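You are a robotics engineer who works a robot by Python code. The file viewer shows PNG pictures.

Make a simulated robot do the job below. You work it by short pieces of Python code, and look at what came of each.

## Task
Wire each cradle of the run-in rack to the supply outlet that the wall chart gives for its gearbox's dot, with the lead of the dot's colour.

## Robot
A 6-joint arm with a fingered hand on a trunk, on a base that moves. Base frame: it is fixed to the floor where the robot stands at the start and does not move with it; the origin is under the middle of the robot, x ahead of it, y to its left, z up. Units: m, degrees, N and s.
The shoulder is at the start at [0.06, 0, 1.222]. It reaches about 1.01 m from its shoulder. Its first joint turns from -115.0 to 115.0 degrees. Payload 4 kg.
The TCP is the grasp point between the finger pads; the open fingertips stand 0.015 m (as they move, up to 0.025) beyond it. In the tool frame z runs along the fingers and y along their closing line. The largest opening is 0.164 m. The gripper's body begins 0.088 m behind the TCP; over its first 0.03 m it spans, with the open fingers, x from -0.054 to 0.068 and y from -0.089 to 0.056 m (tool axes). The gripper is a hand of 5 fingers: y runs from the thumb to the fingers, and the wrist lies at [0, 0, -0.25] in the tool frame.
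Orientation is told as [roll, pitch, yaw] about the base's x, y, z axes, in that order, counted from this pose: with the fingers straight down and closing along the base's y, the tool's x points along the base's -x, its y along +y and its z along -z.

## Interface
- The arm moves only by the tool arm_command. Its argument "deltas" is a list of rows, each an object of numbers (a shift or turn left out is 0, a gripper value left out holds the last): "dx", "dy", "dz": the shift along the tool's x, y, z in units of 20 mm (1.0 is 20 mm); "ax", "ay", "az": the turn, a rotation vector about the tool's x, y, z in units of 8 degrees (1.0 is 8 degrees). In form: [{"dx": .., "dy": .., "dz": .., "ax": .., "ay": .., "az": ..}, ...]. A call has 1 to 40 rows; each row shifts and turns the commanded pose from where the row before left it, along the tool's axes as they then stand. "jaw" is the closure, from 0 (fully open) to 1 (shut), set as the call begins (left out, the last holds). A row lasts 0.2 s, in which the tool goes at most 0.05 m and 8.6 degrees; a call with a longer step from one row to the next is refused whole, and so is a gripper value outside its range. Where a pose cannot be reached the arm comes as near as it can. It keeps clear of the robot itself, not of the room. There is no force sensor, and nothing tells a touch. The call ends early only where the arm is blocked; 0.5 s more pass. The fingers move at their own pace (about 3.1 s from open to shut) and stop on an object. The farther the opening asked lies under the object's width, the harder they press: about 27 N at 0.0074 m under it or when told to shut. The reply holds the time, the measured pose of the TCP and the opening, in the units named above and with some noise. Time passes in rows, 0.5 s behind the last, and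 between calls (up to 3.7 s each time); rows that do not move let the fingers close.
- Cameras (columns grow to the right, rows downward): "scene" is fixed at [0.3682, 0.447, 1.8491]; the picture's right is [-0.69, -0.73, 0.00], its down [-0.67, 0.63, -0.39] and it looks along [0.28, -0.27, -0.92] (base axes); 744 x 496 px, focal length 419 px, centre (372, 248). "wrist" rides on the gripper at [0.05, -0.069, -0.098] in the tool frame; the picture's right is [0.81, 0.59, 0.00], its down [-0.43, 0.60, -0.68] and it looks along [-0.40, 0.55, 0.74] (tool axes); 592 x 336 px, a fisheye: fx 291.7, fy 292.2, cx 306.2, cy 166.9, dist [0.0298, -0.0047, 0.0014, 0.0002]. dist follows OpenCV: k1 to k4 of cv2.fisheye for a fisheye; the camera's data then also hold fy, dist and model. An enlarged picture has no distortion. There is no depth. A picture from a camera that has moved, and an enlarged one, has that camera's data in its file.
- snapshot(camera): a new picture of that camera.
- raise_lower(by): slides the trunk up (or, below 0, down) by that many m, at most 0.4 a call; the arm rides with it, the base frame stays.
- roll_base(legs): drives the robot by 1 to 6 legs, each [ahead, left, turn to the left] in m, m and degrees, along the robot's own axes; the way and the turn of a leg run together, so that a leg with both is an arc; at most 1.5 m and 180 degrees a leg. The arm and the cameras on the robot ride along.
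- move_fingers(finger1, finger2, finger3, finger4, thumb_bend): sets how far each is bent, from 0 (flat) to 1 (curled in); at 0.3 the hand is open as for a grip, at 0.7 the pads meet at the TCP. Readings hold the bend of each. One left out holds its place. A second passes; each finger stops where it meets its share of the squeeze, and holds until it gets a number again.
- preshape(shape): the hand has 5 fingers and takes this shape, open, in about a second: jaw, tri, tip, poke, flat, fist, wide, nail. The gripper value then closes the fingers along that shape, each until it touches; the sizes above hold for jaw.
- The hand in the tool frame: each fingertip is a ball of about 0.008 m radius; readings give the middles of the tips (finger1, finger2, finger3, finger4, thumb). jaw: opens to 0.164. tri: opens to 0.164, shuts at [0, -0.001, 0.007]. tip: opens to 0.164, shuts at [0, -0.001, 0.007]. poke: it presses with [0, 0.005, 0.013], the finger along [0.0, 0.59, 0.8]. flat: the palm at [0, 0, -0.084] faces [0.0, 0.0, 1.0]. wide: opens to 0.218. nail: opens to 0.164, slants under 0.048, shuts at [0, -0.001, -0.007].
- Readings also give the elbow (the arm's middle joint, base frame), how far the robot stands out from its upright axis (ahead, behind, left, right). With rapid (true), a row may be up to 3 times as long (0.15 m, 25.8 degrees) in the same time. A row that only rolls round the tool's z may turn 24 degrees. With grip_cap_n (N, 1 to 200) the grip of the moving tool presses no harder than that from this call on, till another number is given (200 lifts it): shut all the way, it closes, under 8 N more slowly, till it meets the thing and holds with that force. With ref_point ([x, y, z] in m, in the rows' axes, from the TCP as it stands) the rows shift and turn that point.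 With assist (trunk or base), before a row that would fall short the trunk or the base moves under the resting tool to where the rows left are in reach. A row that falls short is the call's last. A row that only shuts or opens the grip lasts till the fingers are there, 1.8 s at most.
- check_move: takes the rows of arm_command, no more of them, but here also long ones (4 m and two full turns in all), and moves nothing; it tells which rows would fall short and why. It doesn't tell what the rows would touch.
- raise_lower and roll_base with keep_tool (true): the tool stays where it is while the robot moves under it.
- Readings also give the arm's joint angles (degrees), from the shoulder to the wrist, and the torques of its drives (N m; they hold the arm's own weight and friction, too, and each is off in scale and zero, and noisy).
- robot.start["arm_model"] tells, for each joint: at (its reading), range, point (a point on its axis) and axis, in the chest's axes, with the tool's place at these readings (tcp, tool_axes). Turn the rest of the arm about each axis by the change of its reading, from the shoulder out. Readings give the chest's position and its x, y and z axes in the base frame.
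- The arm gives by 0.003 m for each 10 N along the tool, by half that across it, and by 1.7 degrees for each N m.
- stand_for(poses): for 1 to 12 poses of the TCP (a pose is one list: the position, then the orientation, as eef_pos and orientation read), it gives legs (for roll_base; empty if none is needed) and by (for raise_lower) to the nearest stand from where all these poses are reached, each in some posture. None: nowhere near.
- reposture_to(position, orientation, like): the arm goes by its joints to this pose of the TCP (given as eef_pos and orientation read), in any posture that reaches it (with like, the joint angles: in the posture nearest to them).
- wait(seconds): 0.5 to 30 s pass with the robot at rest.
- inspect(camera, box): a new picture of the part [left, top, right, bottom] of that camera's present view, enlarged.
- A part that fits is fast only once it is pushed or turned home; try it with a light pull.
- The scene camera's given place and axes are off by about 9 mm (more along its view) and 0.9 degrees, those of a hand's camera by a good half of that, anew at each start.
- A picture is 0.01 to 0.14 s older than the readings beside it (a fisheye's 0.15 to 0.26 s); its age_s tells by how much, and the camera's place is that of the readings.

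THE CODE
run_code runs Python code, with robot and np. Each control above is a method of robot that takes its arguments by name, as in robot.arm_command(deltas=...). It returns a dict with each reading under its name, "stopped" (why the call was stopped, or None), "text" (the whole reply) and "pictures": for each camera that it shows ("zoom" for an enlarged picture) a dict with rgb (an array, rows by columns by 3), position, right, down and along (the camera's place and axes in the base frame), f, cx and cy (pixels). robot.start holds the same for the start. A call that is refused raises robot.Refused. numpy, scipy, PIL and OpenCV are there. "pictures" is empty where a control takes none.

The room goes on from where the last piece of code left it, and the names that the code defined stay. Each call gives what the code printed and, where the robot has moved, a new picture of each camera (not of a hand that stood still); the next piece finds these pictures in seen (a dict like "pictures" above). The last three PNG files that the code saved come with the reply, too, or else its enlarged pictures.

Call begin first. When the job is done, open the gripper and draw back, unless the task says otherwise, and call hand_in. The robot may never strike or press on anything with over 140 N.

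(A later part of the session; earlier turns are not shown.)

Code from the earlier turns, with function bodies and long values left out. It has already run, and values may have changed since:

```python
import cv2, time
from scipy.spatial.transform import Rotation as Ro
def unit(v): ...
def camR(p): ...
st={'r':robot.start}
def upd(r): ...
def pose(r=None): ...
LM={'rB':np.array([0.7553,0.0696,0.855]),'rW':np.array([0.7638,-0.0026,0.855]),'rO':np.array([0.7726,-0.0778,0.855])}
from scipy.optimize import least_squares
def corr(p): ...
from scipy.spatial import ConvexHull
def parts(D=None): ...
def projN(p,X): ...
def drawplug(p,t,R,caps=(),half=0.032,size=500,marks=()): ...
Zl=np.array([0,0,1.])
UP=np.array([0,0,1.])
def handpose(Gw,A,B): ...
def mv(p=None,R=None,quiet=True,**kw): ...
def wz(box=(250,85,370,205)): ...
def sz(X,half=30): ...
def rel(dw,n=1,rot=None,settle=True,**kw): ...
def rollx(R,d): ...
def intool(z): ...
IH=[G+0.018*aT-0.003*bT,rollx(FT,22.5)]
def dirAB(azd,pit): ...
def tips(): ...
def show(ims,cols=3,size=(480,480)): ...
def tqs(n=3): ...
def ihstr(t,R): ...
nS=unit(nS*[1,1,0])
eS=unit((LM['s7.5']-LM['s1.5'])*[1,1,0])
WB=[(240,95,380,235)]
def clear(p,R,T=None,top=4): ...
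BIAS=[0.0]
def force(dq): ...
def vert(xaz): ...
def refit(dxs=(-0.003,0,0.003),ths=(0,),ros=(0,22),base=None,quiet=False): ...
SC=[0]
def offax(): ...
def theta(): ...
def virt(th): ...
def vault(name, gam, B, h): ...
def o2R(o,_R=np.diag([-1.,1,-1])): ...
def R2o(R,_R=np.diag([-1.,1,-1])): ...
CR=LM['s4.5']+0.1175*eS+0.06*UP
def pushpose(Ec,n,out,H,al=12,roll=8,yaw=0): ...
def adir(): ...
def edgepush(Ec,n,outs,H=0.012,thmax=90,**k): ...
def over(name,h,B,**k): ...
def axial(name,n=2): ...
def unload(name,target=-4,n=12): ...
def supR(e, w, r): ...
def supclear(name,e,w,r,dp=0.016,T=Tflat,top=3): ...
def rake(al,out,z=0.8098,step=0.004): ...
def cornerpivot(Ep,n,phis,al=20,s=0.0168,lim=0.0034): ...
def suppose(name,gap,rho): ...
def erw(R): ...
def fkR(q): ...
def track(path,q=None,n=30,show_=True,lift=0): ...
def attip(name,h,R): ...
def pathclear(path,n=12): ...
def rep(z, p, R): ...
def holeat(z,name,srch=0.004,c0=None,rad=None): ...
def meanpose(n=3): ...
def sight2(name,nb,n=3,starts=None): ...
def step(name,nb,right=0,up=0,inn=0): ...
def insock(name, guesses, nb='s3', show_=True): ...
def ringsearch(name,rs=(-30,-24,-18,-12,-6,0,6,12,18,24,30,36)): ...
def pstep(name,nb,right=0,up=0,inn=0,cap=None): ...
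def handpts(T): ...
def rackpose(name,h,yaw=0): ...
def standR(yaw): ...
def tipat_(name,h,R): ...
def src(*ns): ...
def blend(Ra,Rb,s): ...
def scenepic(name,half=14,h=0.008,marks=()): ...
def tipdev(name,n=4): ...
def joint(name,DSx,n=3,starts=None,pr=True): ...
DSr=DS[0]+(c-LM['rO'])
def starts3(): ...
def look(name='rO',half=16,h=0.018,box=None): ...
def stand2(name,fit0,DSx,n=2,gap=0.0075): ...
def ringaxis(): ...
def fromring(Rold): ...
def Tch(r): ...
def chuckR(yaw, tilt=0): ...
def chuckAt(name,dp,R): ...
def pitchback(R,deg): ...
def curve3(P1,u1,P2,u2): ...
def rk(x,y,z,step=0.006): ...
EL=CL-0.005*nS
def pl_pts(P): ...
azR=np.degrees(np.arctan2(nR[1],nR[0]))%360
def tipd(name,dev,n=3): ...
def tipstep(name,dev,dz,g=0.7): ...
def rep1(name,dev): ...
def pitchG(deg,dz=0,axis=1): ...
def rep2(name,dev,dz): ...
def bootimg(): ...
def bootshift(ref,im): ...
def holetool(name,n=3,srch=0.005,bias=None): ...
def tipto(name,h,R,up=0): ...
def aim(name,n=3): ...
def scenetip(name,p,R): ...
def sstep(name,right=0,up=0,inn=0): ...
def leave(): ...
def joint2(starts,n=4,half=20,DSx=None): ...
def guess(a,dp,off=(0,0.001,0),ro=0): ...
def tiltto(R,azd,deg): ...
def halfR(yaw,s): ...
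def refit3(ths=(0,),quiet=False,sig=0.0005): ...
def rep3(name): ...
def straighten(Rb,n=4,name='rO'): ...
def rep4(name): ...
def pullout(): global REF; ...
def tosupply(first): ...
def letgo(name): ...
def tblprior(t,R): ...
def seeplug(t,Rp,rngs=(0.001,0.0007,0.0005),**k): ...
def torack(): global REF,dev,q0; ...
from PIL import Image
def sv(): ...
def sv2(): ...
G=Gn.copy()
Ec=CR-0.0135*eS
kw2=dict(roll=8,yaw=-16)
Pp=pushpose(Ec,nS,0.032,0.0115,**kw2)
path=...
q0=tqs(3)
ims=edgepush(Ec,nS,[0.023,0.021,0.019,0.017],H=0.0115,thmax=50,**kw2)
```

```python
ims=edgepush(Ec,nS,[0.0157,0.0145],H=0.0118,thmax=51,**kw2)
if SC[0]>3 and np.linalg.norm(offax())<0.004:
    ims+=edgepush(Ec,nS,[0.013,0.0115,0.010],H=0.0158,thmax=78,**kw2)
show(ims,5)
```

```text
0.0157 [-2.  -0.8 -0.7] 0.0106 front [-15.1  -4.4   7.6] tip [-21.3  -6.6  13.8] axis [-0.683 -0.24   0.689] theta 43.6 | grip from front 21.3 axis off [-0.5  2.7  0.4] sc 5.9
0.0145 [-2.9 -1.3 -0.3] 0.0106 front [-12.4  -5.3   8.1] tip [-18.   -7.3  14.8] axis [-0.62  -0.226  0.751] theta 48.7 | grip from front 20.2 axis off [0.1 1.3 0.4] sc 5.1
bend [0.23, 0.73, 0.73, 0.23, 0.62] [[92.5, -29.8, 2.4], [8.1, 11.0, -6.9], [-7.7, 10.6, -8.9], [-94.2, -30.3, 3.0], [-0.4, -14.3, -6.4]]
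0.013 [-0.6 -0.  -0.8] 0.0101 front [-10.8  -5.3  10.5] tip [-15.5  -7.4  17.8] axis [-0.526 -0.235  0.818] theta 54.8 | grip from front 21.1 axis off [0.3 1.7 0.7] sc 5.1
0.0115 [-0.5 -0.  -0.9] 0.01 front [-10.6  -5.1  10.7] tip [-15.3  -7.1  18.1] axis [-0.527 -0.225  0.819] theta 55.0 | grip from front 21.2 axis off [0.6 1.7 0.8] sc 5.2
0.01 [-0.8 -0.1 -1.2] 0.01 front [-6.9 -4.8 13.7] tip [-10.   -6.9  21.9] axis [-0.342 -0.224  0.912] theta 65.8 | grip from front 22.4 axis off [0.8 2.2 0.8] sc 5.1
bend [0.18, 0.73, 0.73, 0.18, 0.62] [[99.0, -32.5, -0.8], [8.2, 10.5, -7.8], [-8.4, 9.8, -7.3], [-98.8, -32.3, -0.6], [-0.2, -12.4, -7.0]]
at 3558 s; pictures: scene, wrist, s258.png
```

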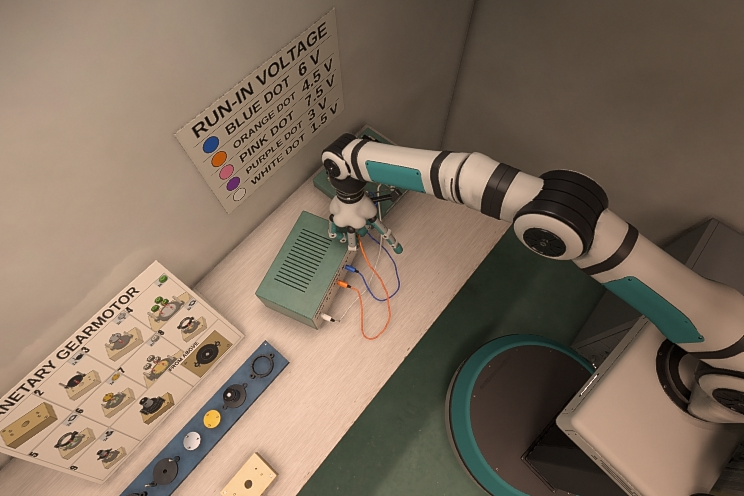

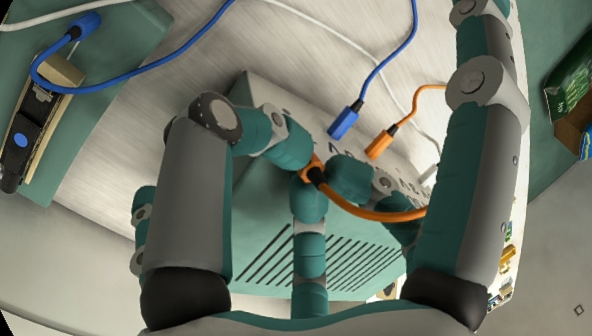

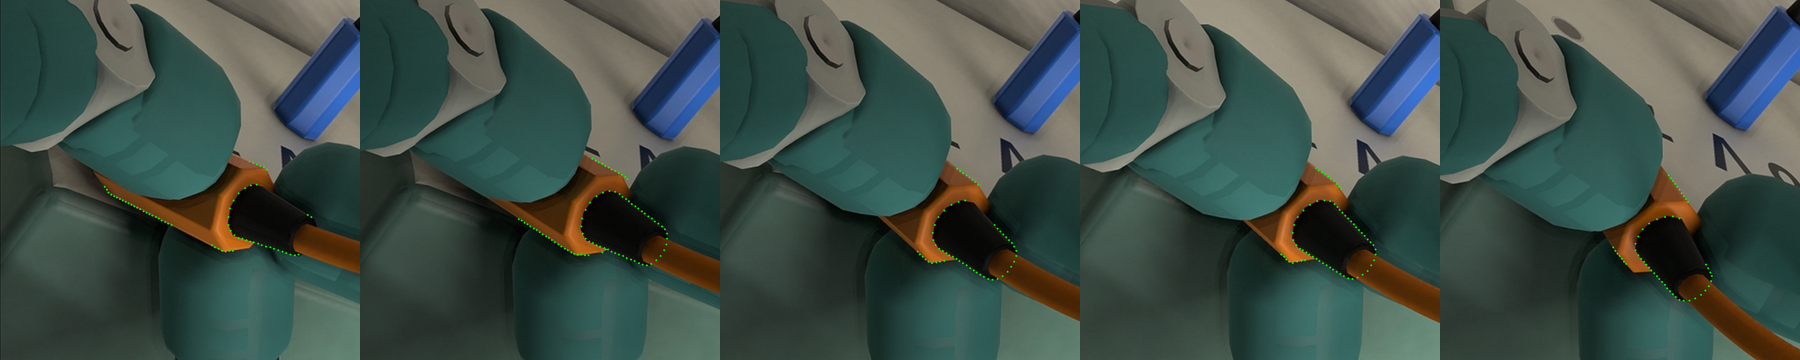

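```python
ims=edgepush(Ec,nS,[0.0088,0.0077,0.0067],H=0.0158,thmax=75,**kw2)
print(clear(*pose(),top=3))
show(ims,3,(600,600))
```

```text
0.0088 [-0.6  0.1 -1. ] 0.0101 front [-6.7 -4.6 14. ] tip [-9.7 -6.6 22.2] axis [-0.332 -0.217  0.918] theta 66.6 | grip from front 22.5 axis off [0.8 2.3 0.8] sc 4.9
0.0077 [-0.9 -0.1 -1.8] 0.0102 front [-4.4 -5.9 14.7] tip [-6.6 -8.4 23.1] axis [-0.237 -0.275  0.932] theta 68.7 | grip from front 22.8 axis off [1.  2.4 0.9] sc 4.2
0.0067 [-0.4  0.1 -0.9] 0.0102 front [ -3.2 -10.7  12.9] tip [ -5.1 -14.4  20.9] axis [-0.215 -0.41   0.886] theta 62.4 | grip from front 22.3 axis off [1.6 0.5 0.6] sc 4.5
bend [0.18, 0.73, 0.73, 0.18, 0.62] [[99.0, -32.5, -0.8], [8.2, 10.4, -7.7], [-6.9, 10.4, -8.5], [-99.6, -32.8, -1.0], [0.1, -13.1, -7.5]]
[('f3-supply', 7.5), ('th-supply', 8.0), ('f2-supply', 12.6)]
at 3563 s; pictures: scene, wrist, s259.png
```

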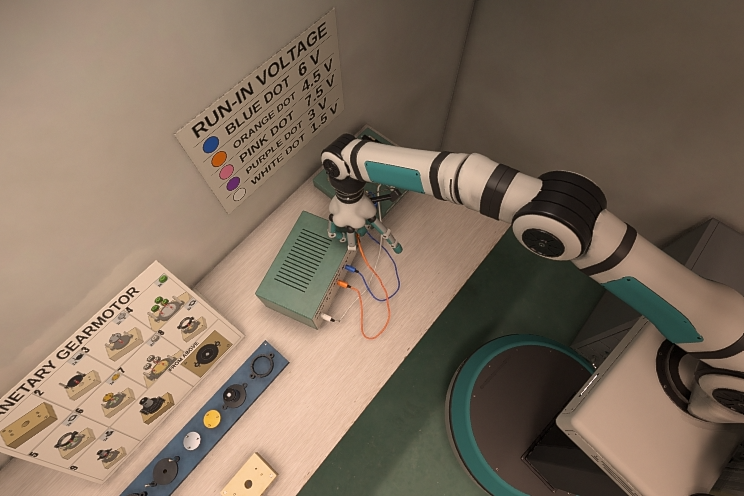

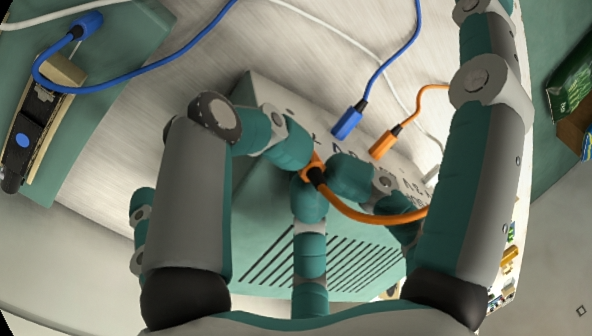

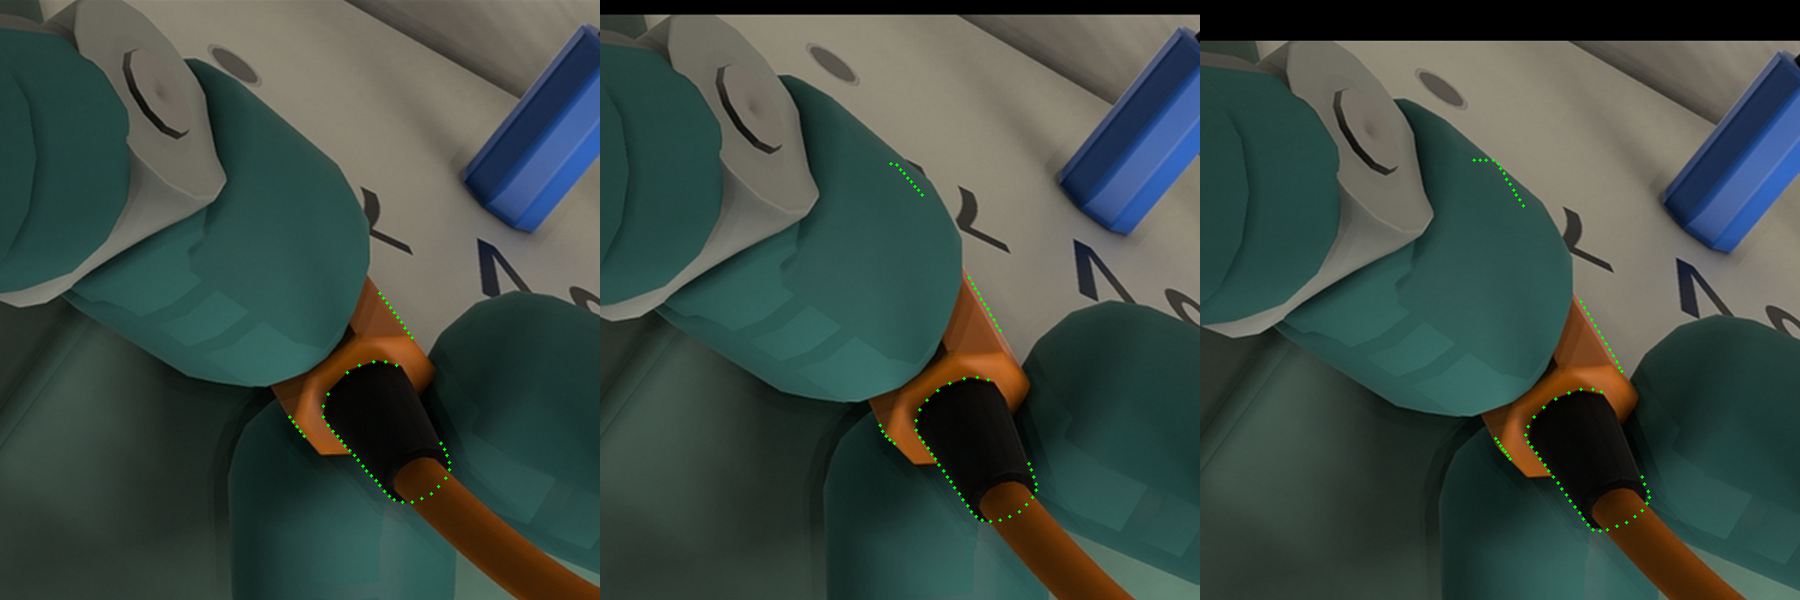

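```python
a0=unit([-0.27,-0.2,0.94]);Q=Ro.from_rotvec(np.cross(IH[1][:,0],a0)).as_matrix()
IH[:]=[G+np.array([0.001,0.0015,0.0005])+0.0215*a0,Q@IH[1]]
ims=[refit3(ths=(0,4,-4))]
mv(*pushpose(Ec,nS,0.0056,0.0158,**kw2),step=0.001);print(np.round(force(tqs(2)-q0),1));ims.append(refit3(ths=(0,4)))
rel(0.012*nS,4);rel(0.012*nS+0.03*UP,4);ims.append(refit3(ths=(0,-4,4)))
show(ims,3,(600,600));print(st['r']['opening']);tips()
```

```text
ih [-5.  -5.  13.8] [-0.28 -0.21  0.94] grip 22.0 off [1.2 1.6 0.7] sc 4.7
[-0.8 -0.  -1.6]
ih [-3.9 -4.6 14.2] [-0.22 -0.19  0.95] grip 22.1 off [1.1 1.7 0.6] sc 4.5
ih [-5.7 -4.4 13.9] [-0.31 -0.18  0.93] grip 22.1 off [1.2 1.7 0.7] sc 4.7
0.0103
bend [0.23, 0.73, 0.73, 0.24, 0.62] [[93.7, -31.2, 2.7], [8.4, 11.6, -8.1], [-6.9, 10.7, -8.4], [-92.9, -29.5, 2.9], [-0.4, -13.0, -7.7]]
at 3568 s; pictures: scene, wrist, s260.png
```

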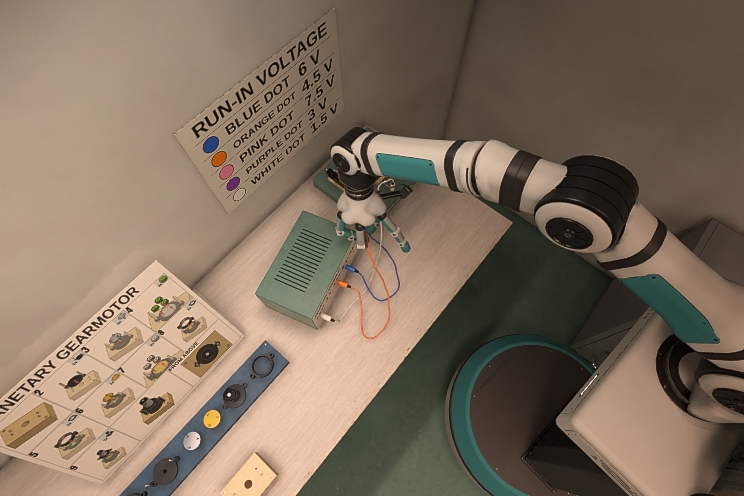

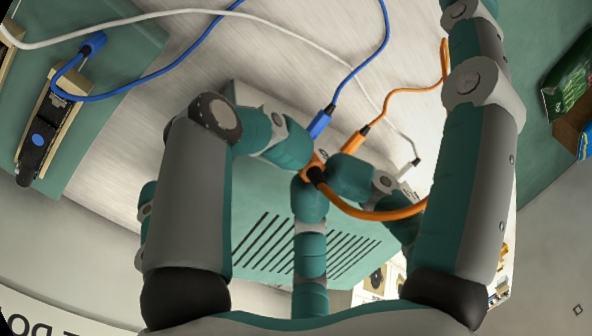

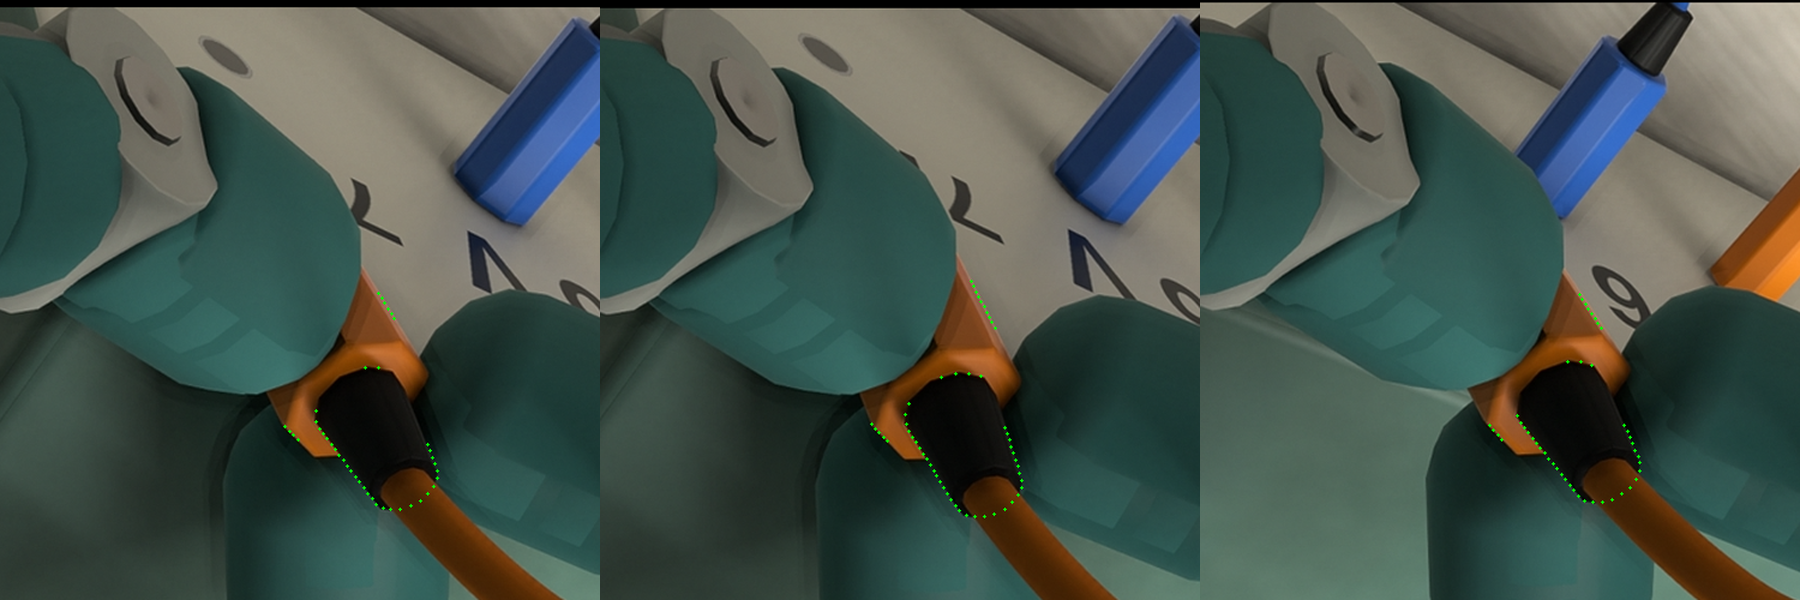

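```python
Rr_=vert(azR-7)
path=[(np.array([0.675,0.10,0.985]),vert(azR)),(np.array([0.73,-0.05,0.965]),Rr_),tipat_('rO',0.04,Rr_),tipat_('rO',0.028,Rr_)];print(pathclear(path),BIAS)
for P in path: mv(*P,step=0.008,ang=3)
upd(robot.wait(seconds=1));ims=[refit3(ths=(0,-4,4))]
ims+=joint2([(IH[0].copy(),IH[1].copy())])
h,X,s,im2,p,R=holetool('rO',n=4);tipT=IH[0]+0.009*IH[1][:,0];print('hole from tip',np.round(1000*R@(h-tipT),1),'%.2f'%s,'dev',np.round(1000*R@(h-X),1))
show(ims+[im2,sv()],3,(600,600))
```

```text
[('f4-supply', 27.8), ('f4-cradlerO', 84.4), ('f4-cradlerO', 21.9), ('f4-cradlerO', 11.9)] [0.0008]
ih [-5.9 -3.6 13.9] [-0.32 -0.16  0.93] grip 22.1 off [1.2 2.  0.8] sc 4.2
ih [-6.3 -5.4 14.6] [-0.31 -0.26  0.92] grip 23.1 off [0.9 2.5 1. ] sc 4.8
hole from tip [ -0.9   3.4 -28.4] 0.70 dev [ 0.4  2.2 -0. ]
at 3584 s; pictures: scene, wrist, s261.png
```

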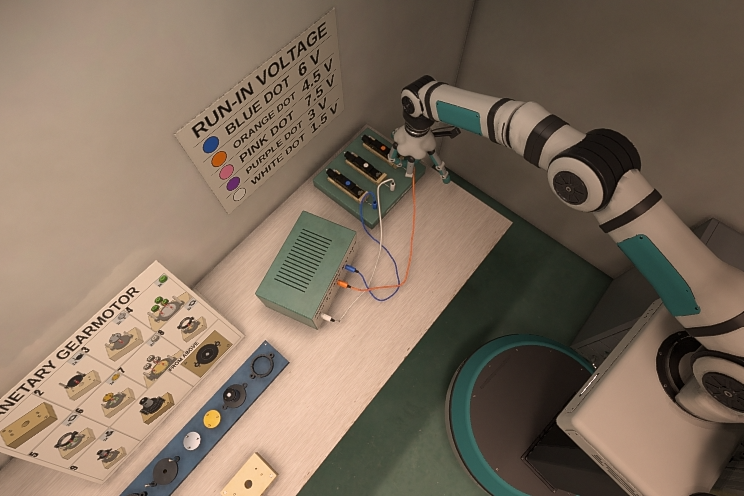

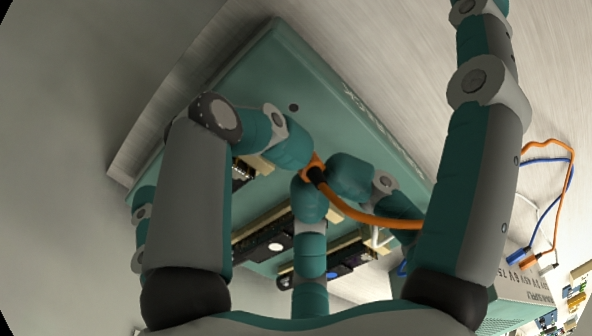

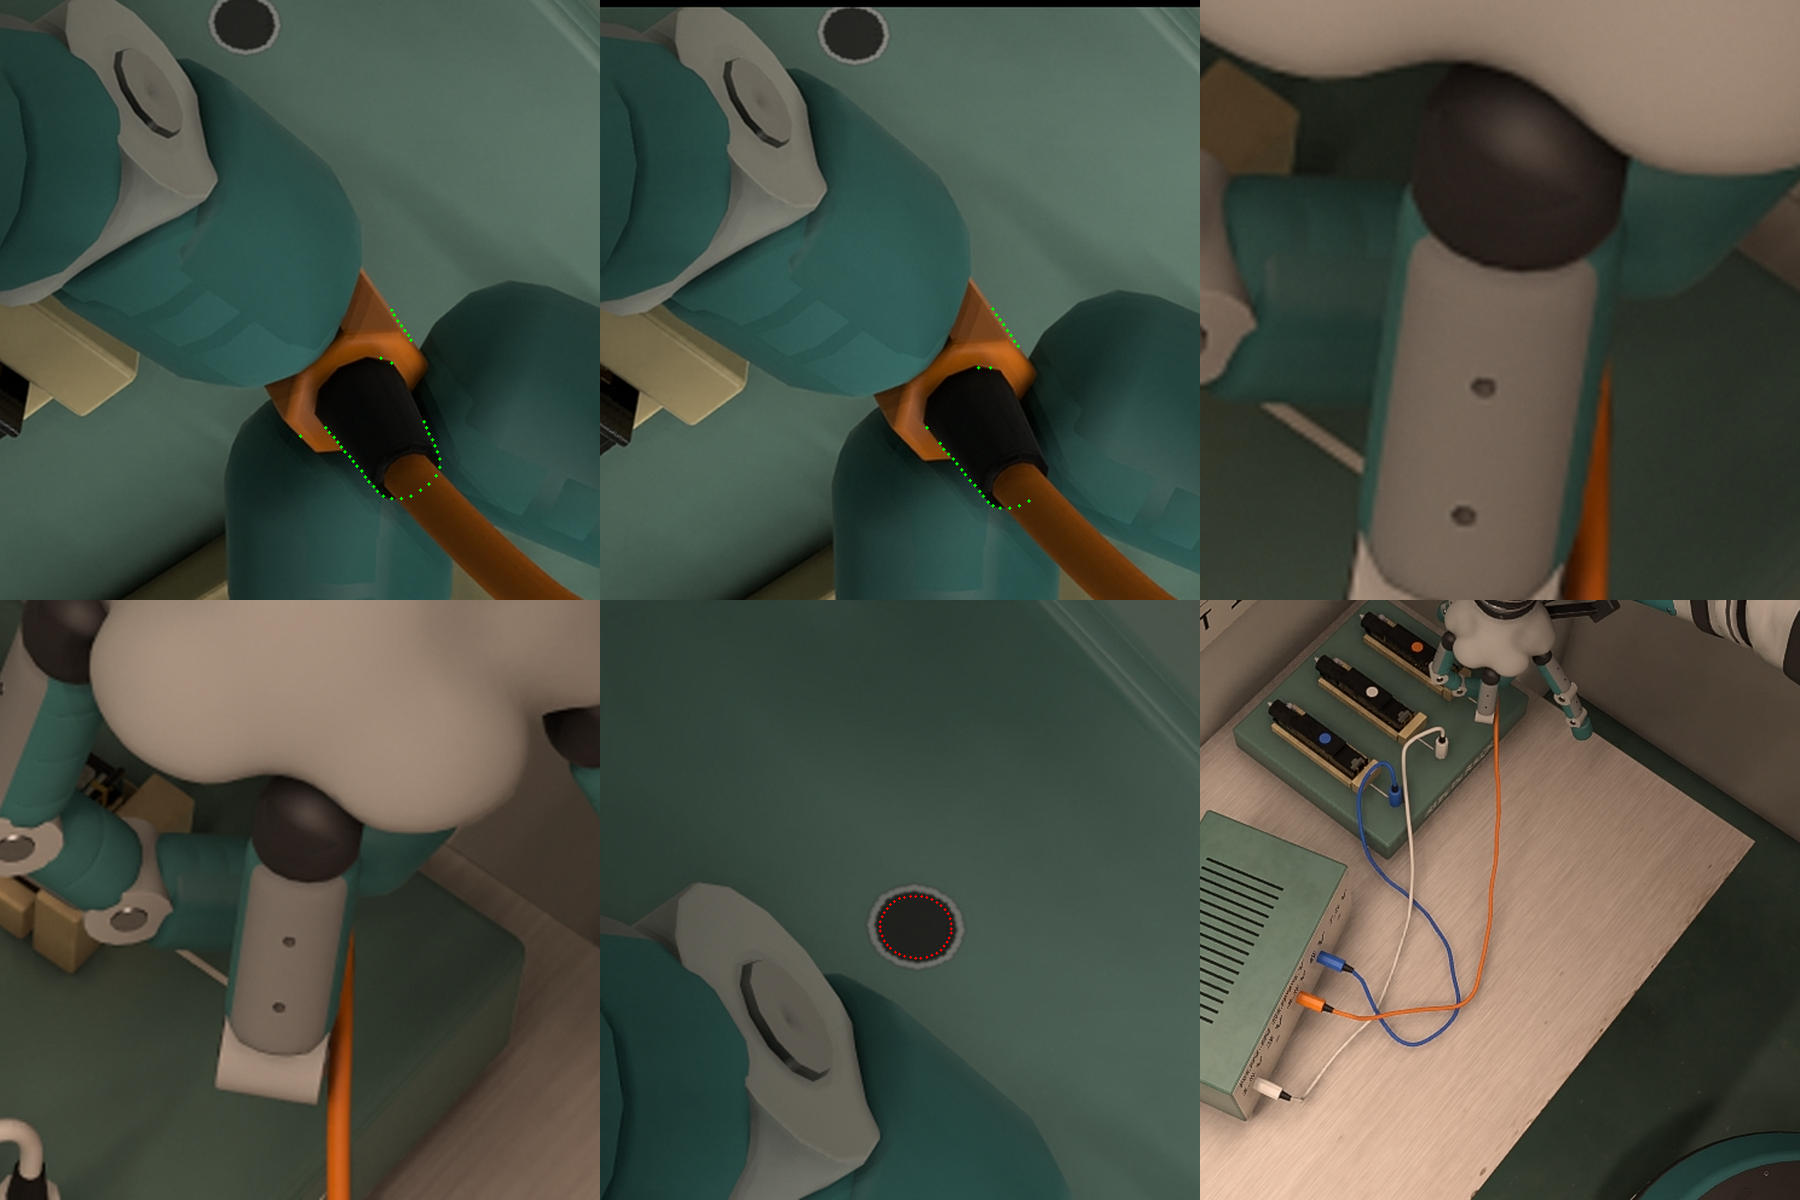

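```python
for xa in (180,165,158,150,200,215):
    R_=vert(xa);print(xa,clear(LM['rO']+[0,0,0.019]-R_@G,R_,top=4))
IH[:]=[G+np.array([0.0012,0.0012,0.0005])+0.021*unit([-0.31,-0.18,0.93]),IH[1]]
Q=Ro.from_rotvec(np.cross(IH[1][:,0],unit([-0.31,-0.18,0.93]))).as_matrix();IH[1]=Q@IH[1]
Rr_=vert(156)
mv(*tipat_('rO',0.028,Rr_),step=0.005,ang=3);upd(robot.wait(seconds=1))
p,R=pose()
show([sz(p+R@(G+0.015*Zl),20)['rgb'],wz(WB[0])['rgb']],2,(800,800));print(DSr);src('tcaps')
```

```text
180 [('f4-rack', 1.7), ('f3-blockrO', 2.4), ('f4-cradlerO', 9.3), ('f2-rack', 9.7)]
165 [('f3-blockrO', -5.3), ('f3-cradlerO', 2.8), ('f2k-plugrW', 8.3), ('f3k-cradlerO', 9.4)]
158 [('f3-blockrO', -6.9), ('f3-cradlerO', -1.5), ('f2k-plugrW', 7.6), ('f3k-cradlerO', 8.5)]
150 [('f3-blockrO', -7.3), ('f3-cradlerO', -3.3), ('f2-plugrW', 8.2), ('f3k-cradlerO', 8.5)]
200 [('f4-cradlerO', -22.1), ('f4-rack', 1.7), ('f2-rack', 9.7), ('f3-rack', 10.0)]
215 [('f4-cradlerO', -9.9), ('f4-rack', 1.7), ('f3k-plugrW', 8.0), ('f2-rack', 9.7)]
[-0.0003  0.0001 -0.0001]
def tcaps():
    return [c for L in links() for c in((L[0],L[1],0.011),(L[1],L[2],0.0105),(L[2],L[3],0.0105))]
at 3587 s; pictures: scene, wrist, s262.png
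```

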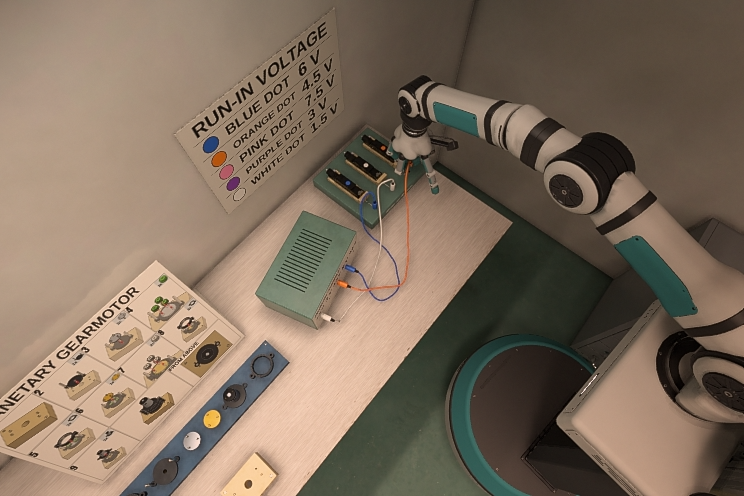

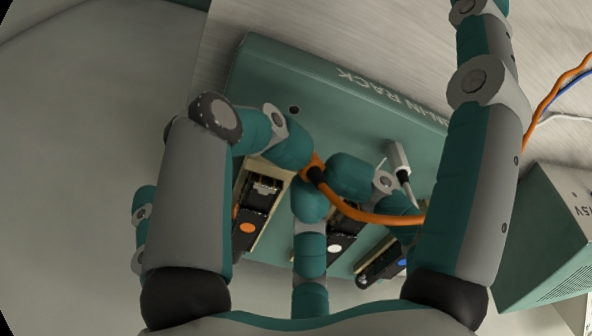

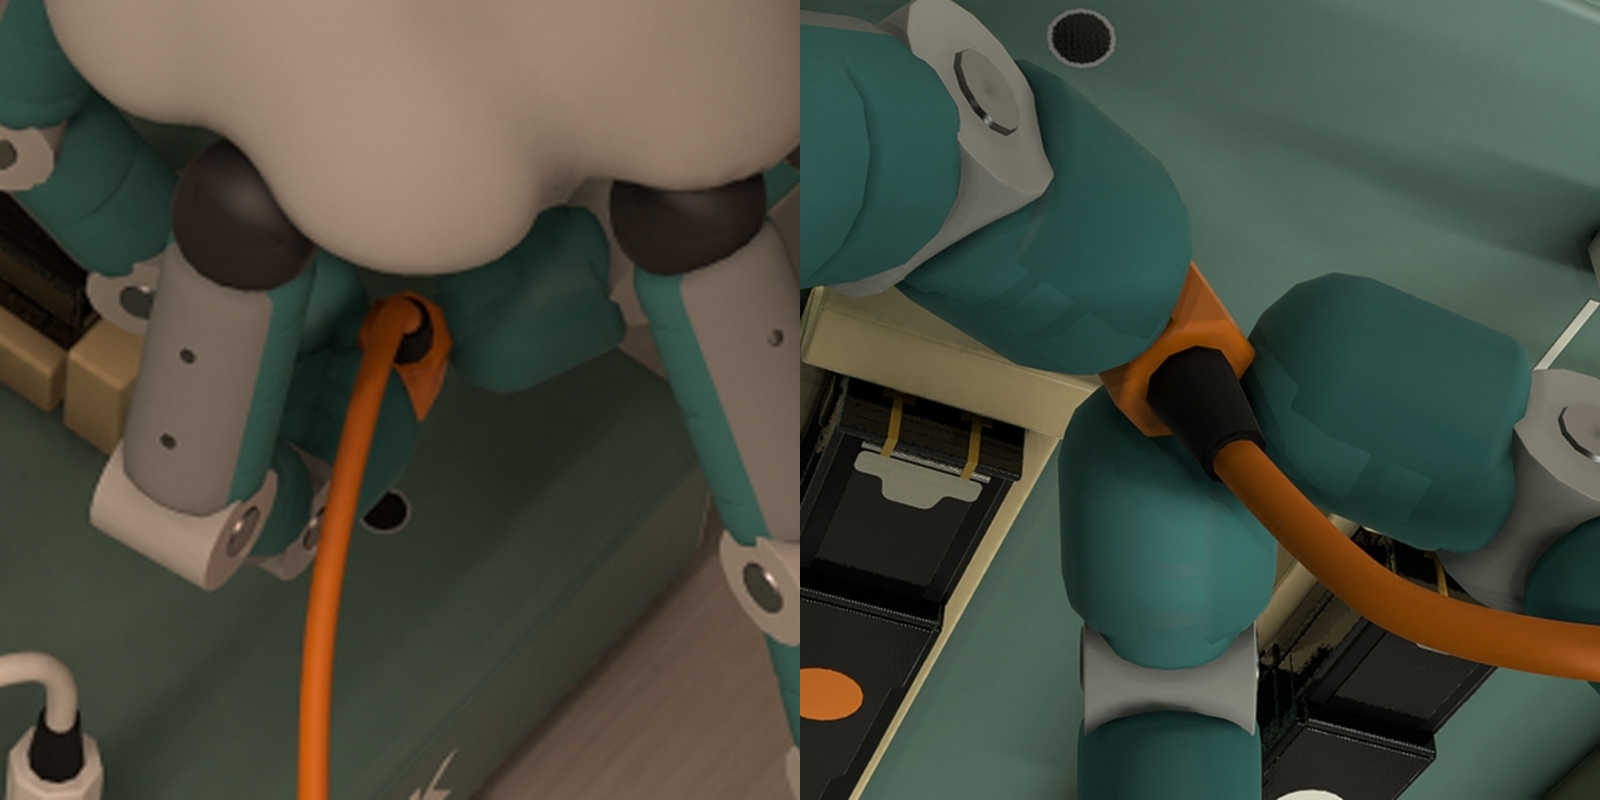

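```python
VIEWS=[]
def grab():
    p,R=meanpose(4);zs_=dict(corr(sz(p+R@(G+0.010*Zl),14)));zs_['position']=np.array(zs_['position'])-DSr
    zw=rep(intool(wz((280,135,350,205))),p,R);VIEWS.append((p,R,zs_,zw));return zs_['rgb'],zw['rgb']
ims=list(grab())
mv(*tipat_('rO',0.06,vert(156)),step=0.005,ang=3)
mv(*tipat_('rO',0.06,vert(128)),step=0.005,ang=3);upd(robot.wait(seconds=1))
ims+=list(grab())
show(ims,2,(700,700));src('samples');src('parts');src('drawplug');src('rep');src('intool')
```

```text
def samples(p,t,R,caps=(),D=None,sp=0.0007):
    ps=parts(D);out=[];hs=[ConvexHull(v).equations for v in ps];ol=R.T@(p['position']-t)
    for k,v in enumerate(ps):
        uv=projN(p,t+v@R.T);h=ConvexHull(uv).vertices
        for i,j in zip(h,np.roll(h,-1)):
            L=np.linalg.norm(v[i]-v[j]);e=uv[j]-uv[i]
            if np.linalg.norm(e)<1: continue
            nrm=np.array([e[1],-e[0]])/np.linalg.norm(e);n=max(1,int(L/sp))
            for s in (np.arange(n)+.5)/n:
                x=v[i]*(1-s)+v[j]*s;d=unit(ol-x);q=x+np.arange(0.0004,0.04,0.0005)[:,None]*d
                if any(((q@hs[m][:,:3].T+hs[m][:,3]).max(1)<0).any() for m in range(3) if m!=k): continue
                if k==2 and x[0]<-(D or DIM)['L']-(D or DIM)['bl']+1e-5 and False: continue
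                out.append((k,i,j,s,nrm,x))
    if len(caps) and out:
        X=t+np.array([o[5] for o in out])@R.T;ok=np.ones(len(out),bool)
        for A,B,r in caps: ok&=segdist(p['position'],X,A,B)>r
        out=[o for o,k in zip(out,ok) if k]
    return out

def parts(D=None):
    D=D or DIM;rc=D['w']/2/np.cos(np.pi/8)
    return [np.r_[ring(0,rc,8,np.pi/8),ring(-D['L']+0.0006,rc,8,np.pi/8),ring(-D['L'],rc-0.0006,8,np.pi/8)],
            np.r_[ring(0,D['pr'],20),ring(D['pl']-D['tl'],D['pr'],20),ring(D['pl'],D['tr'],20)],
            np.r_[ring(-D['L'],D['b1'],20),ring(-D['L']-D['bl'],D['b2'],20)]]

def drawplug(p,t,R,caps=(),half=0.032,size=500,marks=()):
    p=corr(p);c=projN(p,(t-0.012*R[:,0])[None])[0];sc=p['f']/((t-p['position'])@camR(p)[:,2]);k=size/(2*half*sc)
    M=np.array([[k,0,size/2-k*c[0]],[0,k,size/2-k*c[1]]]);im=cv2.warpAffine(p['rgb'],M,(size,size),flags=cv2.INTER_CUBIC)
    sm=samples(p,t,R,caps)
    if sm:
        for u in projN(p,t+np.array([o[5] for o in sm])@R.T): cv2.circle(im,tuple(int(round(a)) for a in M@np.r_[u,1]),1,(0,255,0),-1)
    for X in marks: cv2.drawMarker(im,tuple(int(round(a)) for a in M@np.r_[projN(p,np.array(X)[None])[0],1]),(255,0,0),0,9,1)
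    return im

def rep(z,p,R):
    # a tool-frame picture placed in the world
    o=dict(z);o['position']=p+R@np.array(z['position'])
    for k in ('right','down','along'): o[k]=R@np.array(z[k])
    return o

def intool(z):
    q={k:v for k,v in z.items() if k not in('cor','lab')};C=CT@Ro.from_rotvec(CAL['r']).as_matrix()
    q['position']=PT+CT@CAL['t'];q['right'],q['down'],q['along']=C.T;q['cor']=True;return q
at 3597 s; pictures: scene, wrist, s263.png
```

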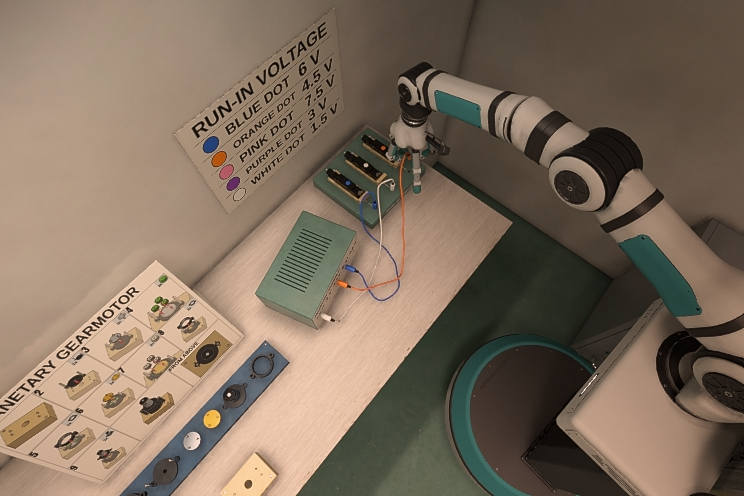

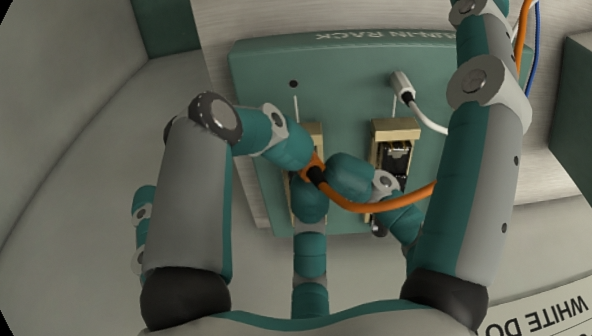

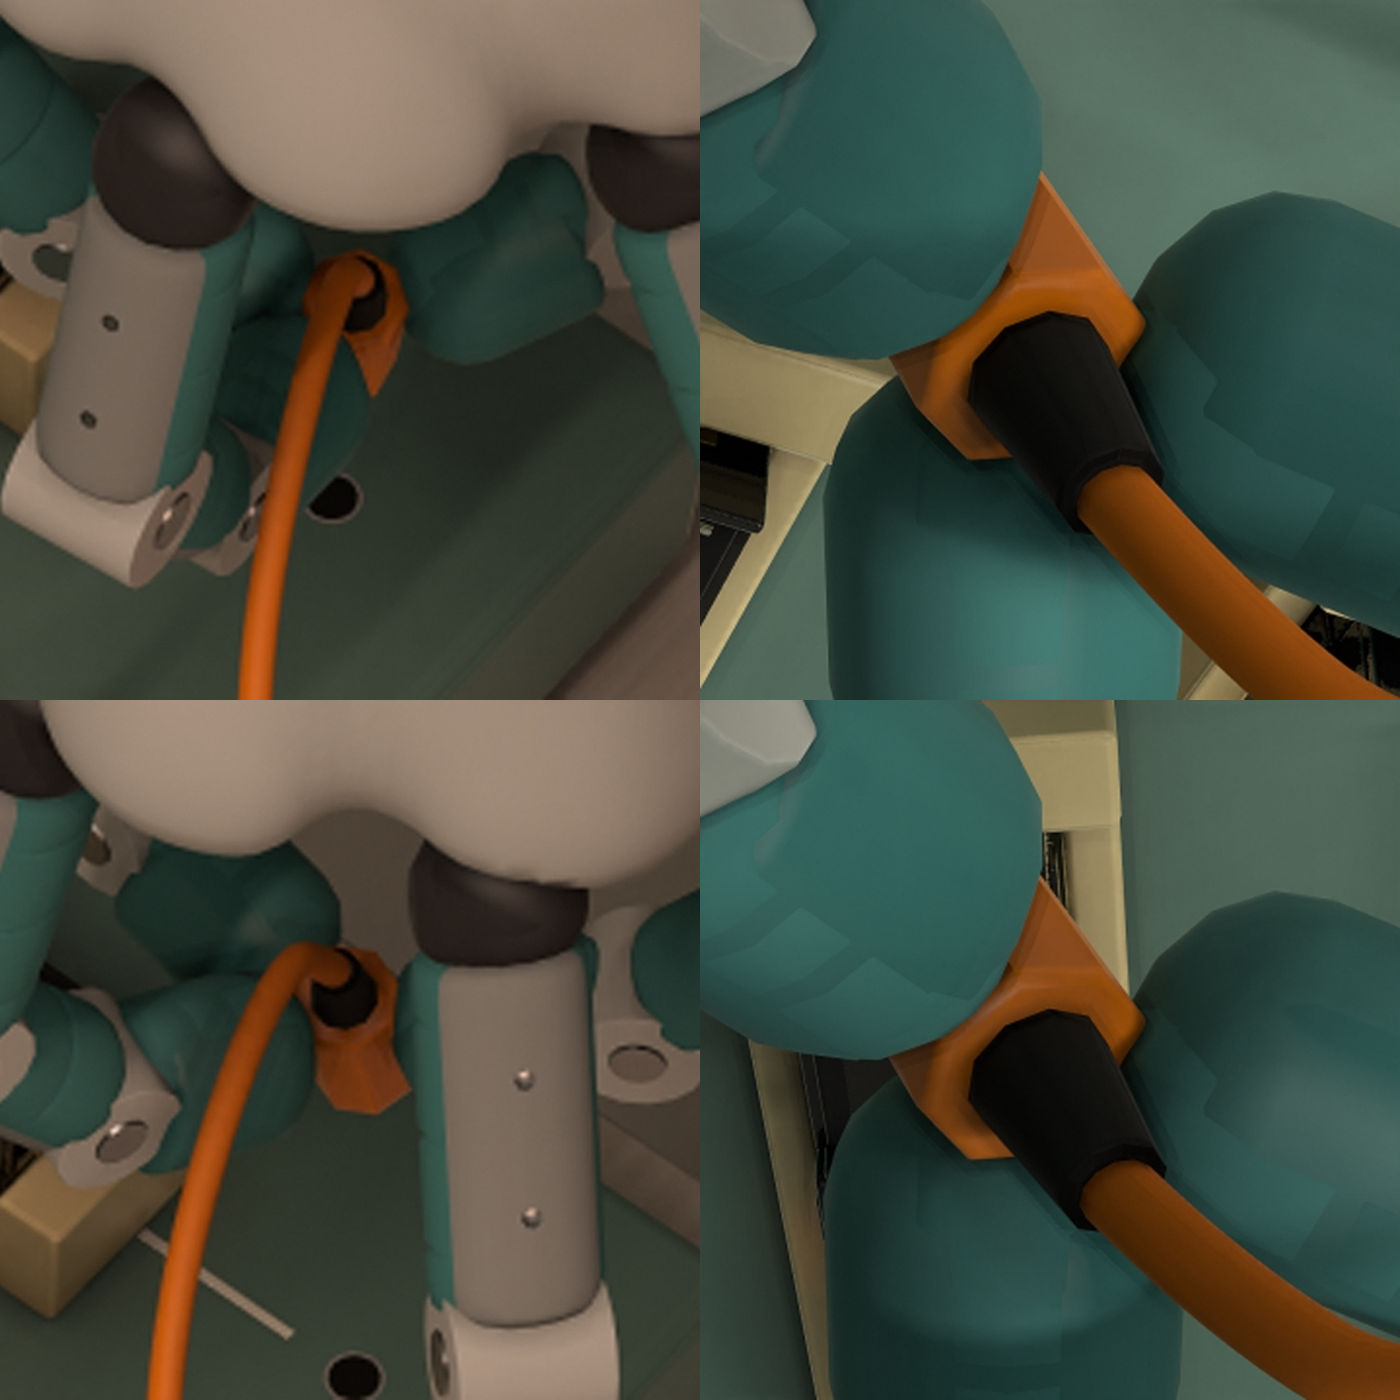

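```python
p2,R2,zs2,zw2=VIEWS[-1]
print(zs2['rgb'].shape,zw2['rgb'].shape)
def crop(z,c,half,k):
    M=np.array([[k,0,-k*(c[0]-half)],[0,k,-k*(c[1]-half)]],float);n=int(2*half*k);im=cv2.warpAffine(z['rgb'],M,(n,n),flags=cv2.INTER_CUBIC)
    im=(255*(im/255.)**0.65).astype(np.uint8);return im,M
cs=np.array(zs2['rgb'].shape[1::-1])/2+[0,-15]
imS,MS=crop(zs2,cs,100,4);imW,MW=crop(zw2,np.array([290,300]),200,2)
Image.fromarray(np.hstack([imS,imW])).save('ann.png')
```

```text
(496, 744, 3) (592, 592, 3)
at 3597 s; pictures: ann.png
```

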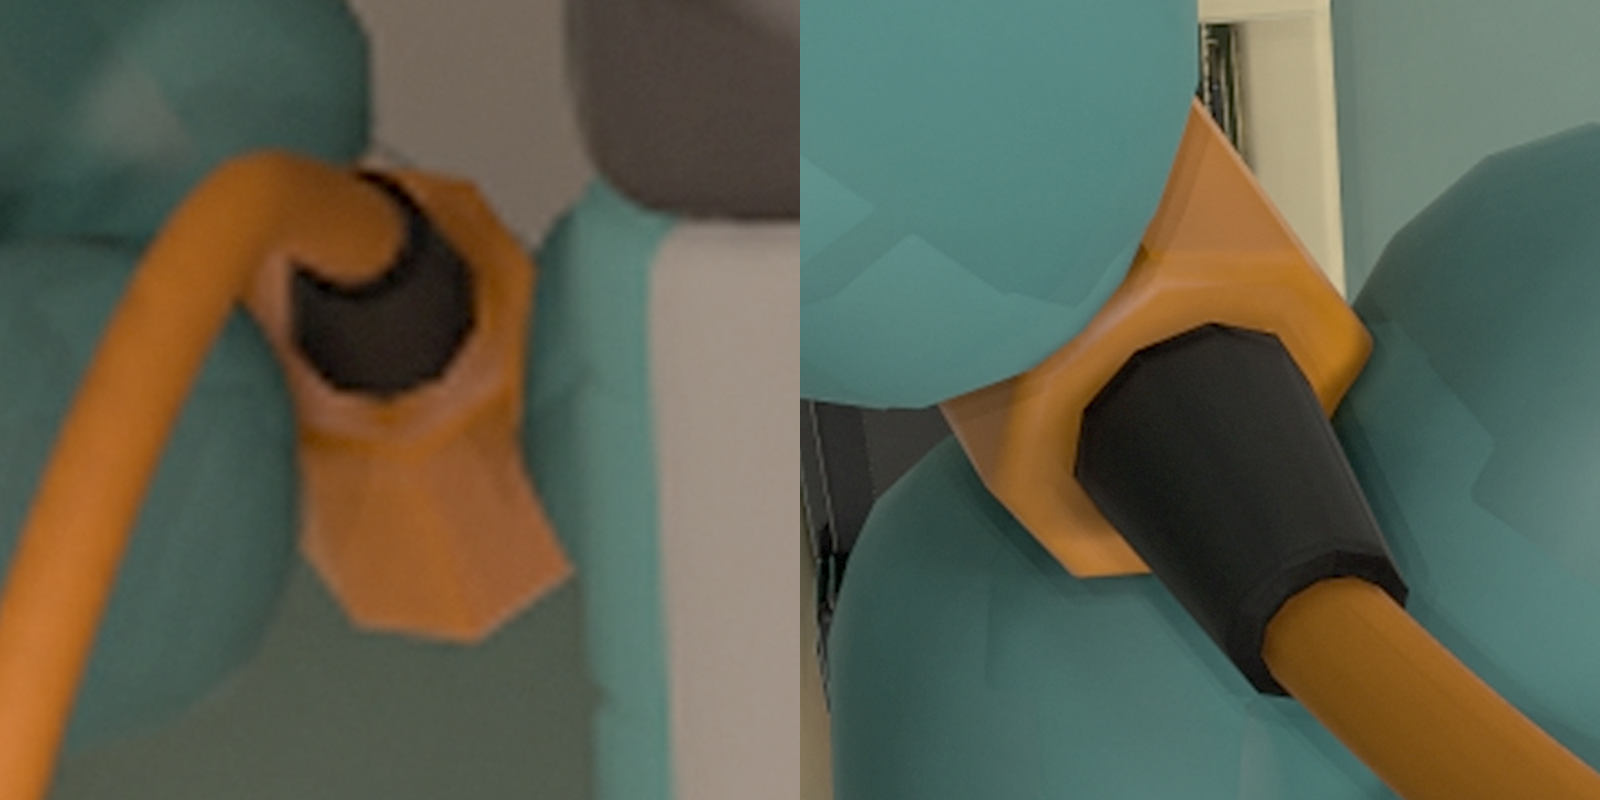

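```python
inv=lambda M,P:(np.array(P,float)-M[:,2])/M[0,0]
obs=[(zs2,0,inv(MS,[(572,572),(525,608),(478,643),(415,635),(355,626),(328,587),(475,183),(505,227),(535,272),(430,176)]),1),
     (zs2,2,inv(MS,[(476,305),(440,378),(385,398),(335,385),(297,345),(460,255),(385,175)]),1),
     (zw2,0,inv(MW,np.array([(1197,97),(1275,205),(1352,310),(1374,345),(1335,412),(940,405),(985,485),(1072,576),(1150,574)])-[800,0]),0),
     (zw2,2,inv(MW,np.array([(1215,322),(1278,335),(1135,352),(1085,410),(1075,475),(1150,572),(1258,690),(1408,592),(1335,425)])-[800,0]),0)]
ps=parts()
def resid(x,t0,R0_):
    t_=p2+R2@(t0+x[:3]);R_=R2@R0_@Ro.from_rotvec(x[3:6]).as_matrix();out=[]
    for z,k,P,sc_ in obs:
        s=z['f']/((t_-z['position'])@camR(z)[:,2]);uv=projN(z,t_+ps[k]@R_.T)+sc_*x[6:8]*s
        E=ConvexHull(uv).equations;out.append((P@E[:,:2].T+E[:,2]).max(1)/s/0.00015)
    out.append(x[6:8]/0.0012)
    return np.concatenate(out)
res=[]
for ro in (0,11,22,33):
    t0,R0_=IH[0].copy(),rollx(IH[1],ro)
    s=least_squares(resid,np.zeros(8),args=(t0,R0_),loss='soft_l1',x_scale=[1e-3]*3+[.05]*3+[1e-3]*2)
    t_=t0+s.x[:3];R_=R0_@Ro.from_rotvec(s.x[3:6]).as_matrix();res.append((s.cost,t_,R_,s.x[6:]));print('%.1f'%s.cost,ihstr(t_,R_),np.round(1000*s.x[6:],1),'grip %.1f'%((t_-G)@R_[:,0]*1000))
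c,t_,R_,o=min(res,key=lambda x:x[0]);IH[:]=[t_,R_];print(np.round(1000*offax(),1))
show([drawplug(zs2,p2+R2@t_,R2@R_,(),half=0.018,size=700),drawplug(zw2,p2+R2@t_,R2@R_,(),half=0.022,size=700)],2,(700,700))
```

```text
9.4 front [-5.6 -4.  12.6] tip [-8.6 -5.2 21. ] axis [-0.334 -0.136  0.933] theta 68.9 [ 0.2 -1.6] grip 20.9
9.4 front [-5.6 -4.  12.6] tip [-8.6 -5.2 21. ] axis [-0.334 -0.136  0.933] theta 68.9 [ 0.2 -1.6] grip 20.9
10.4 front [-5.7 -3.7 13. ] tip [-8.7 -4.9 21.4] axis [-0.334 -0.135  0.933] theta 68.9 [ 0.5 -1.6] grip 21.2
10.4 front [-5.7 -3.7 13. ] tip [-8.7 -4.9 21.4] axis [-0.334 -0.135  0.933] theta 68.9 [ 0.5 -1.6] grip 21.2
[1.4 0.8 0.6]
at 3597 s; pictures: s264.png
```

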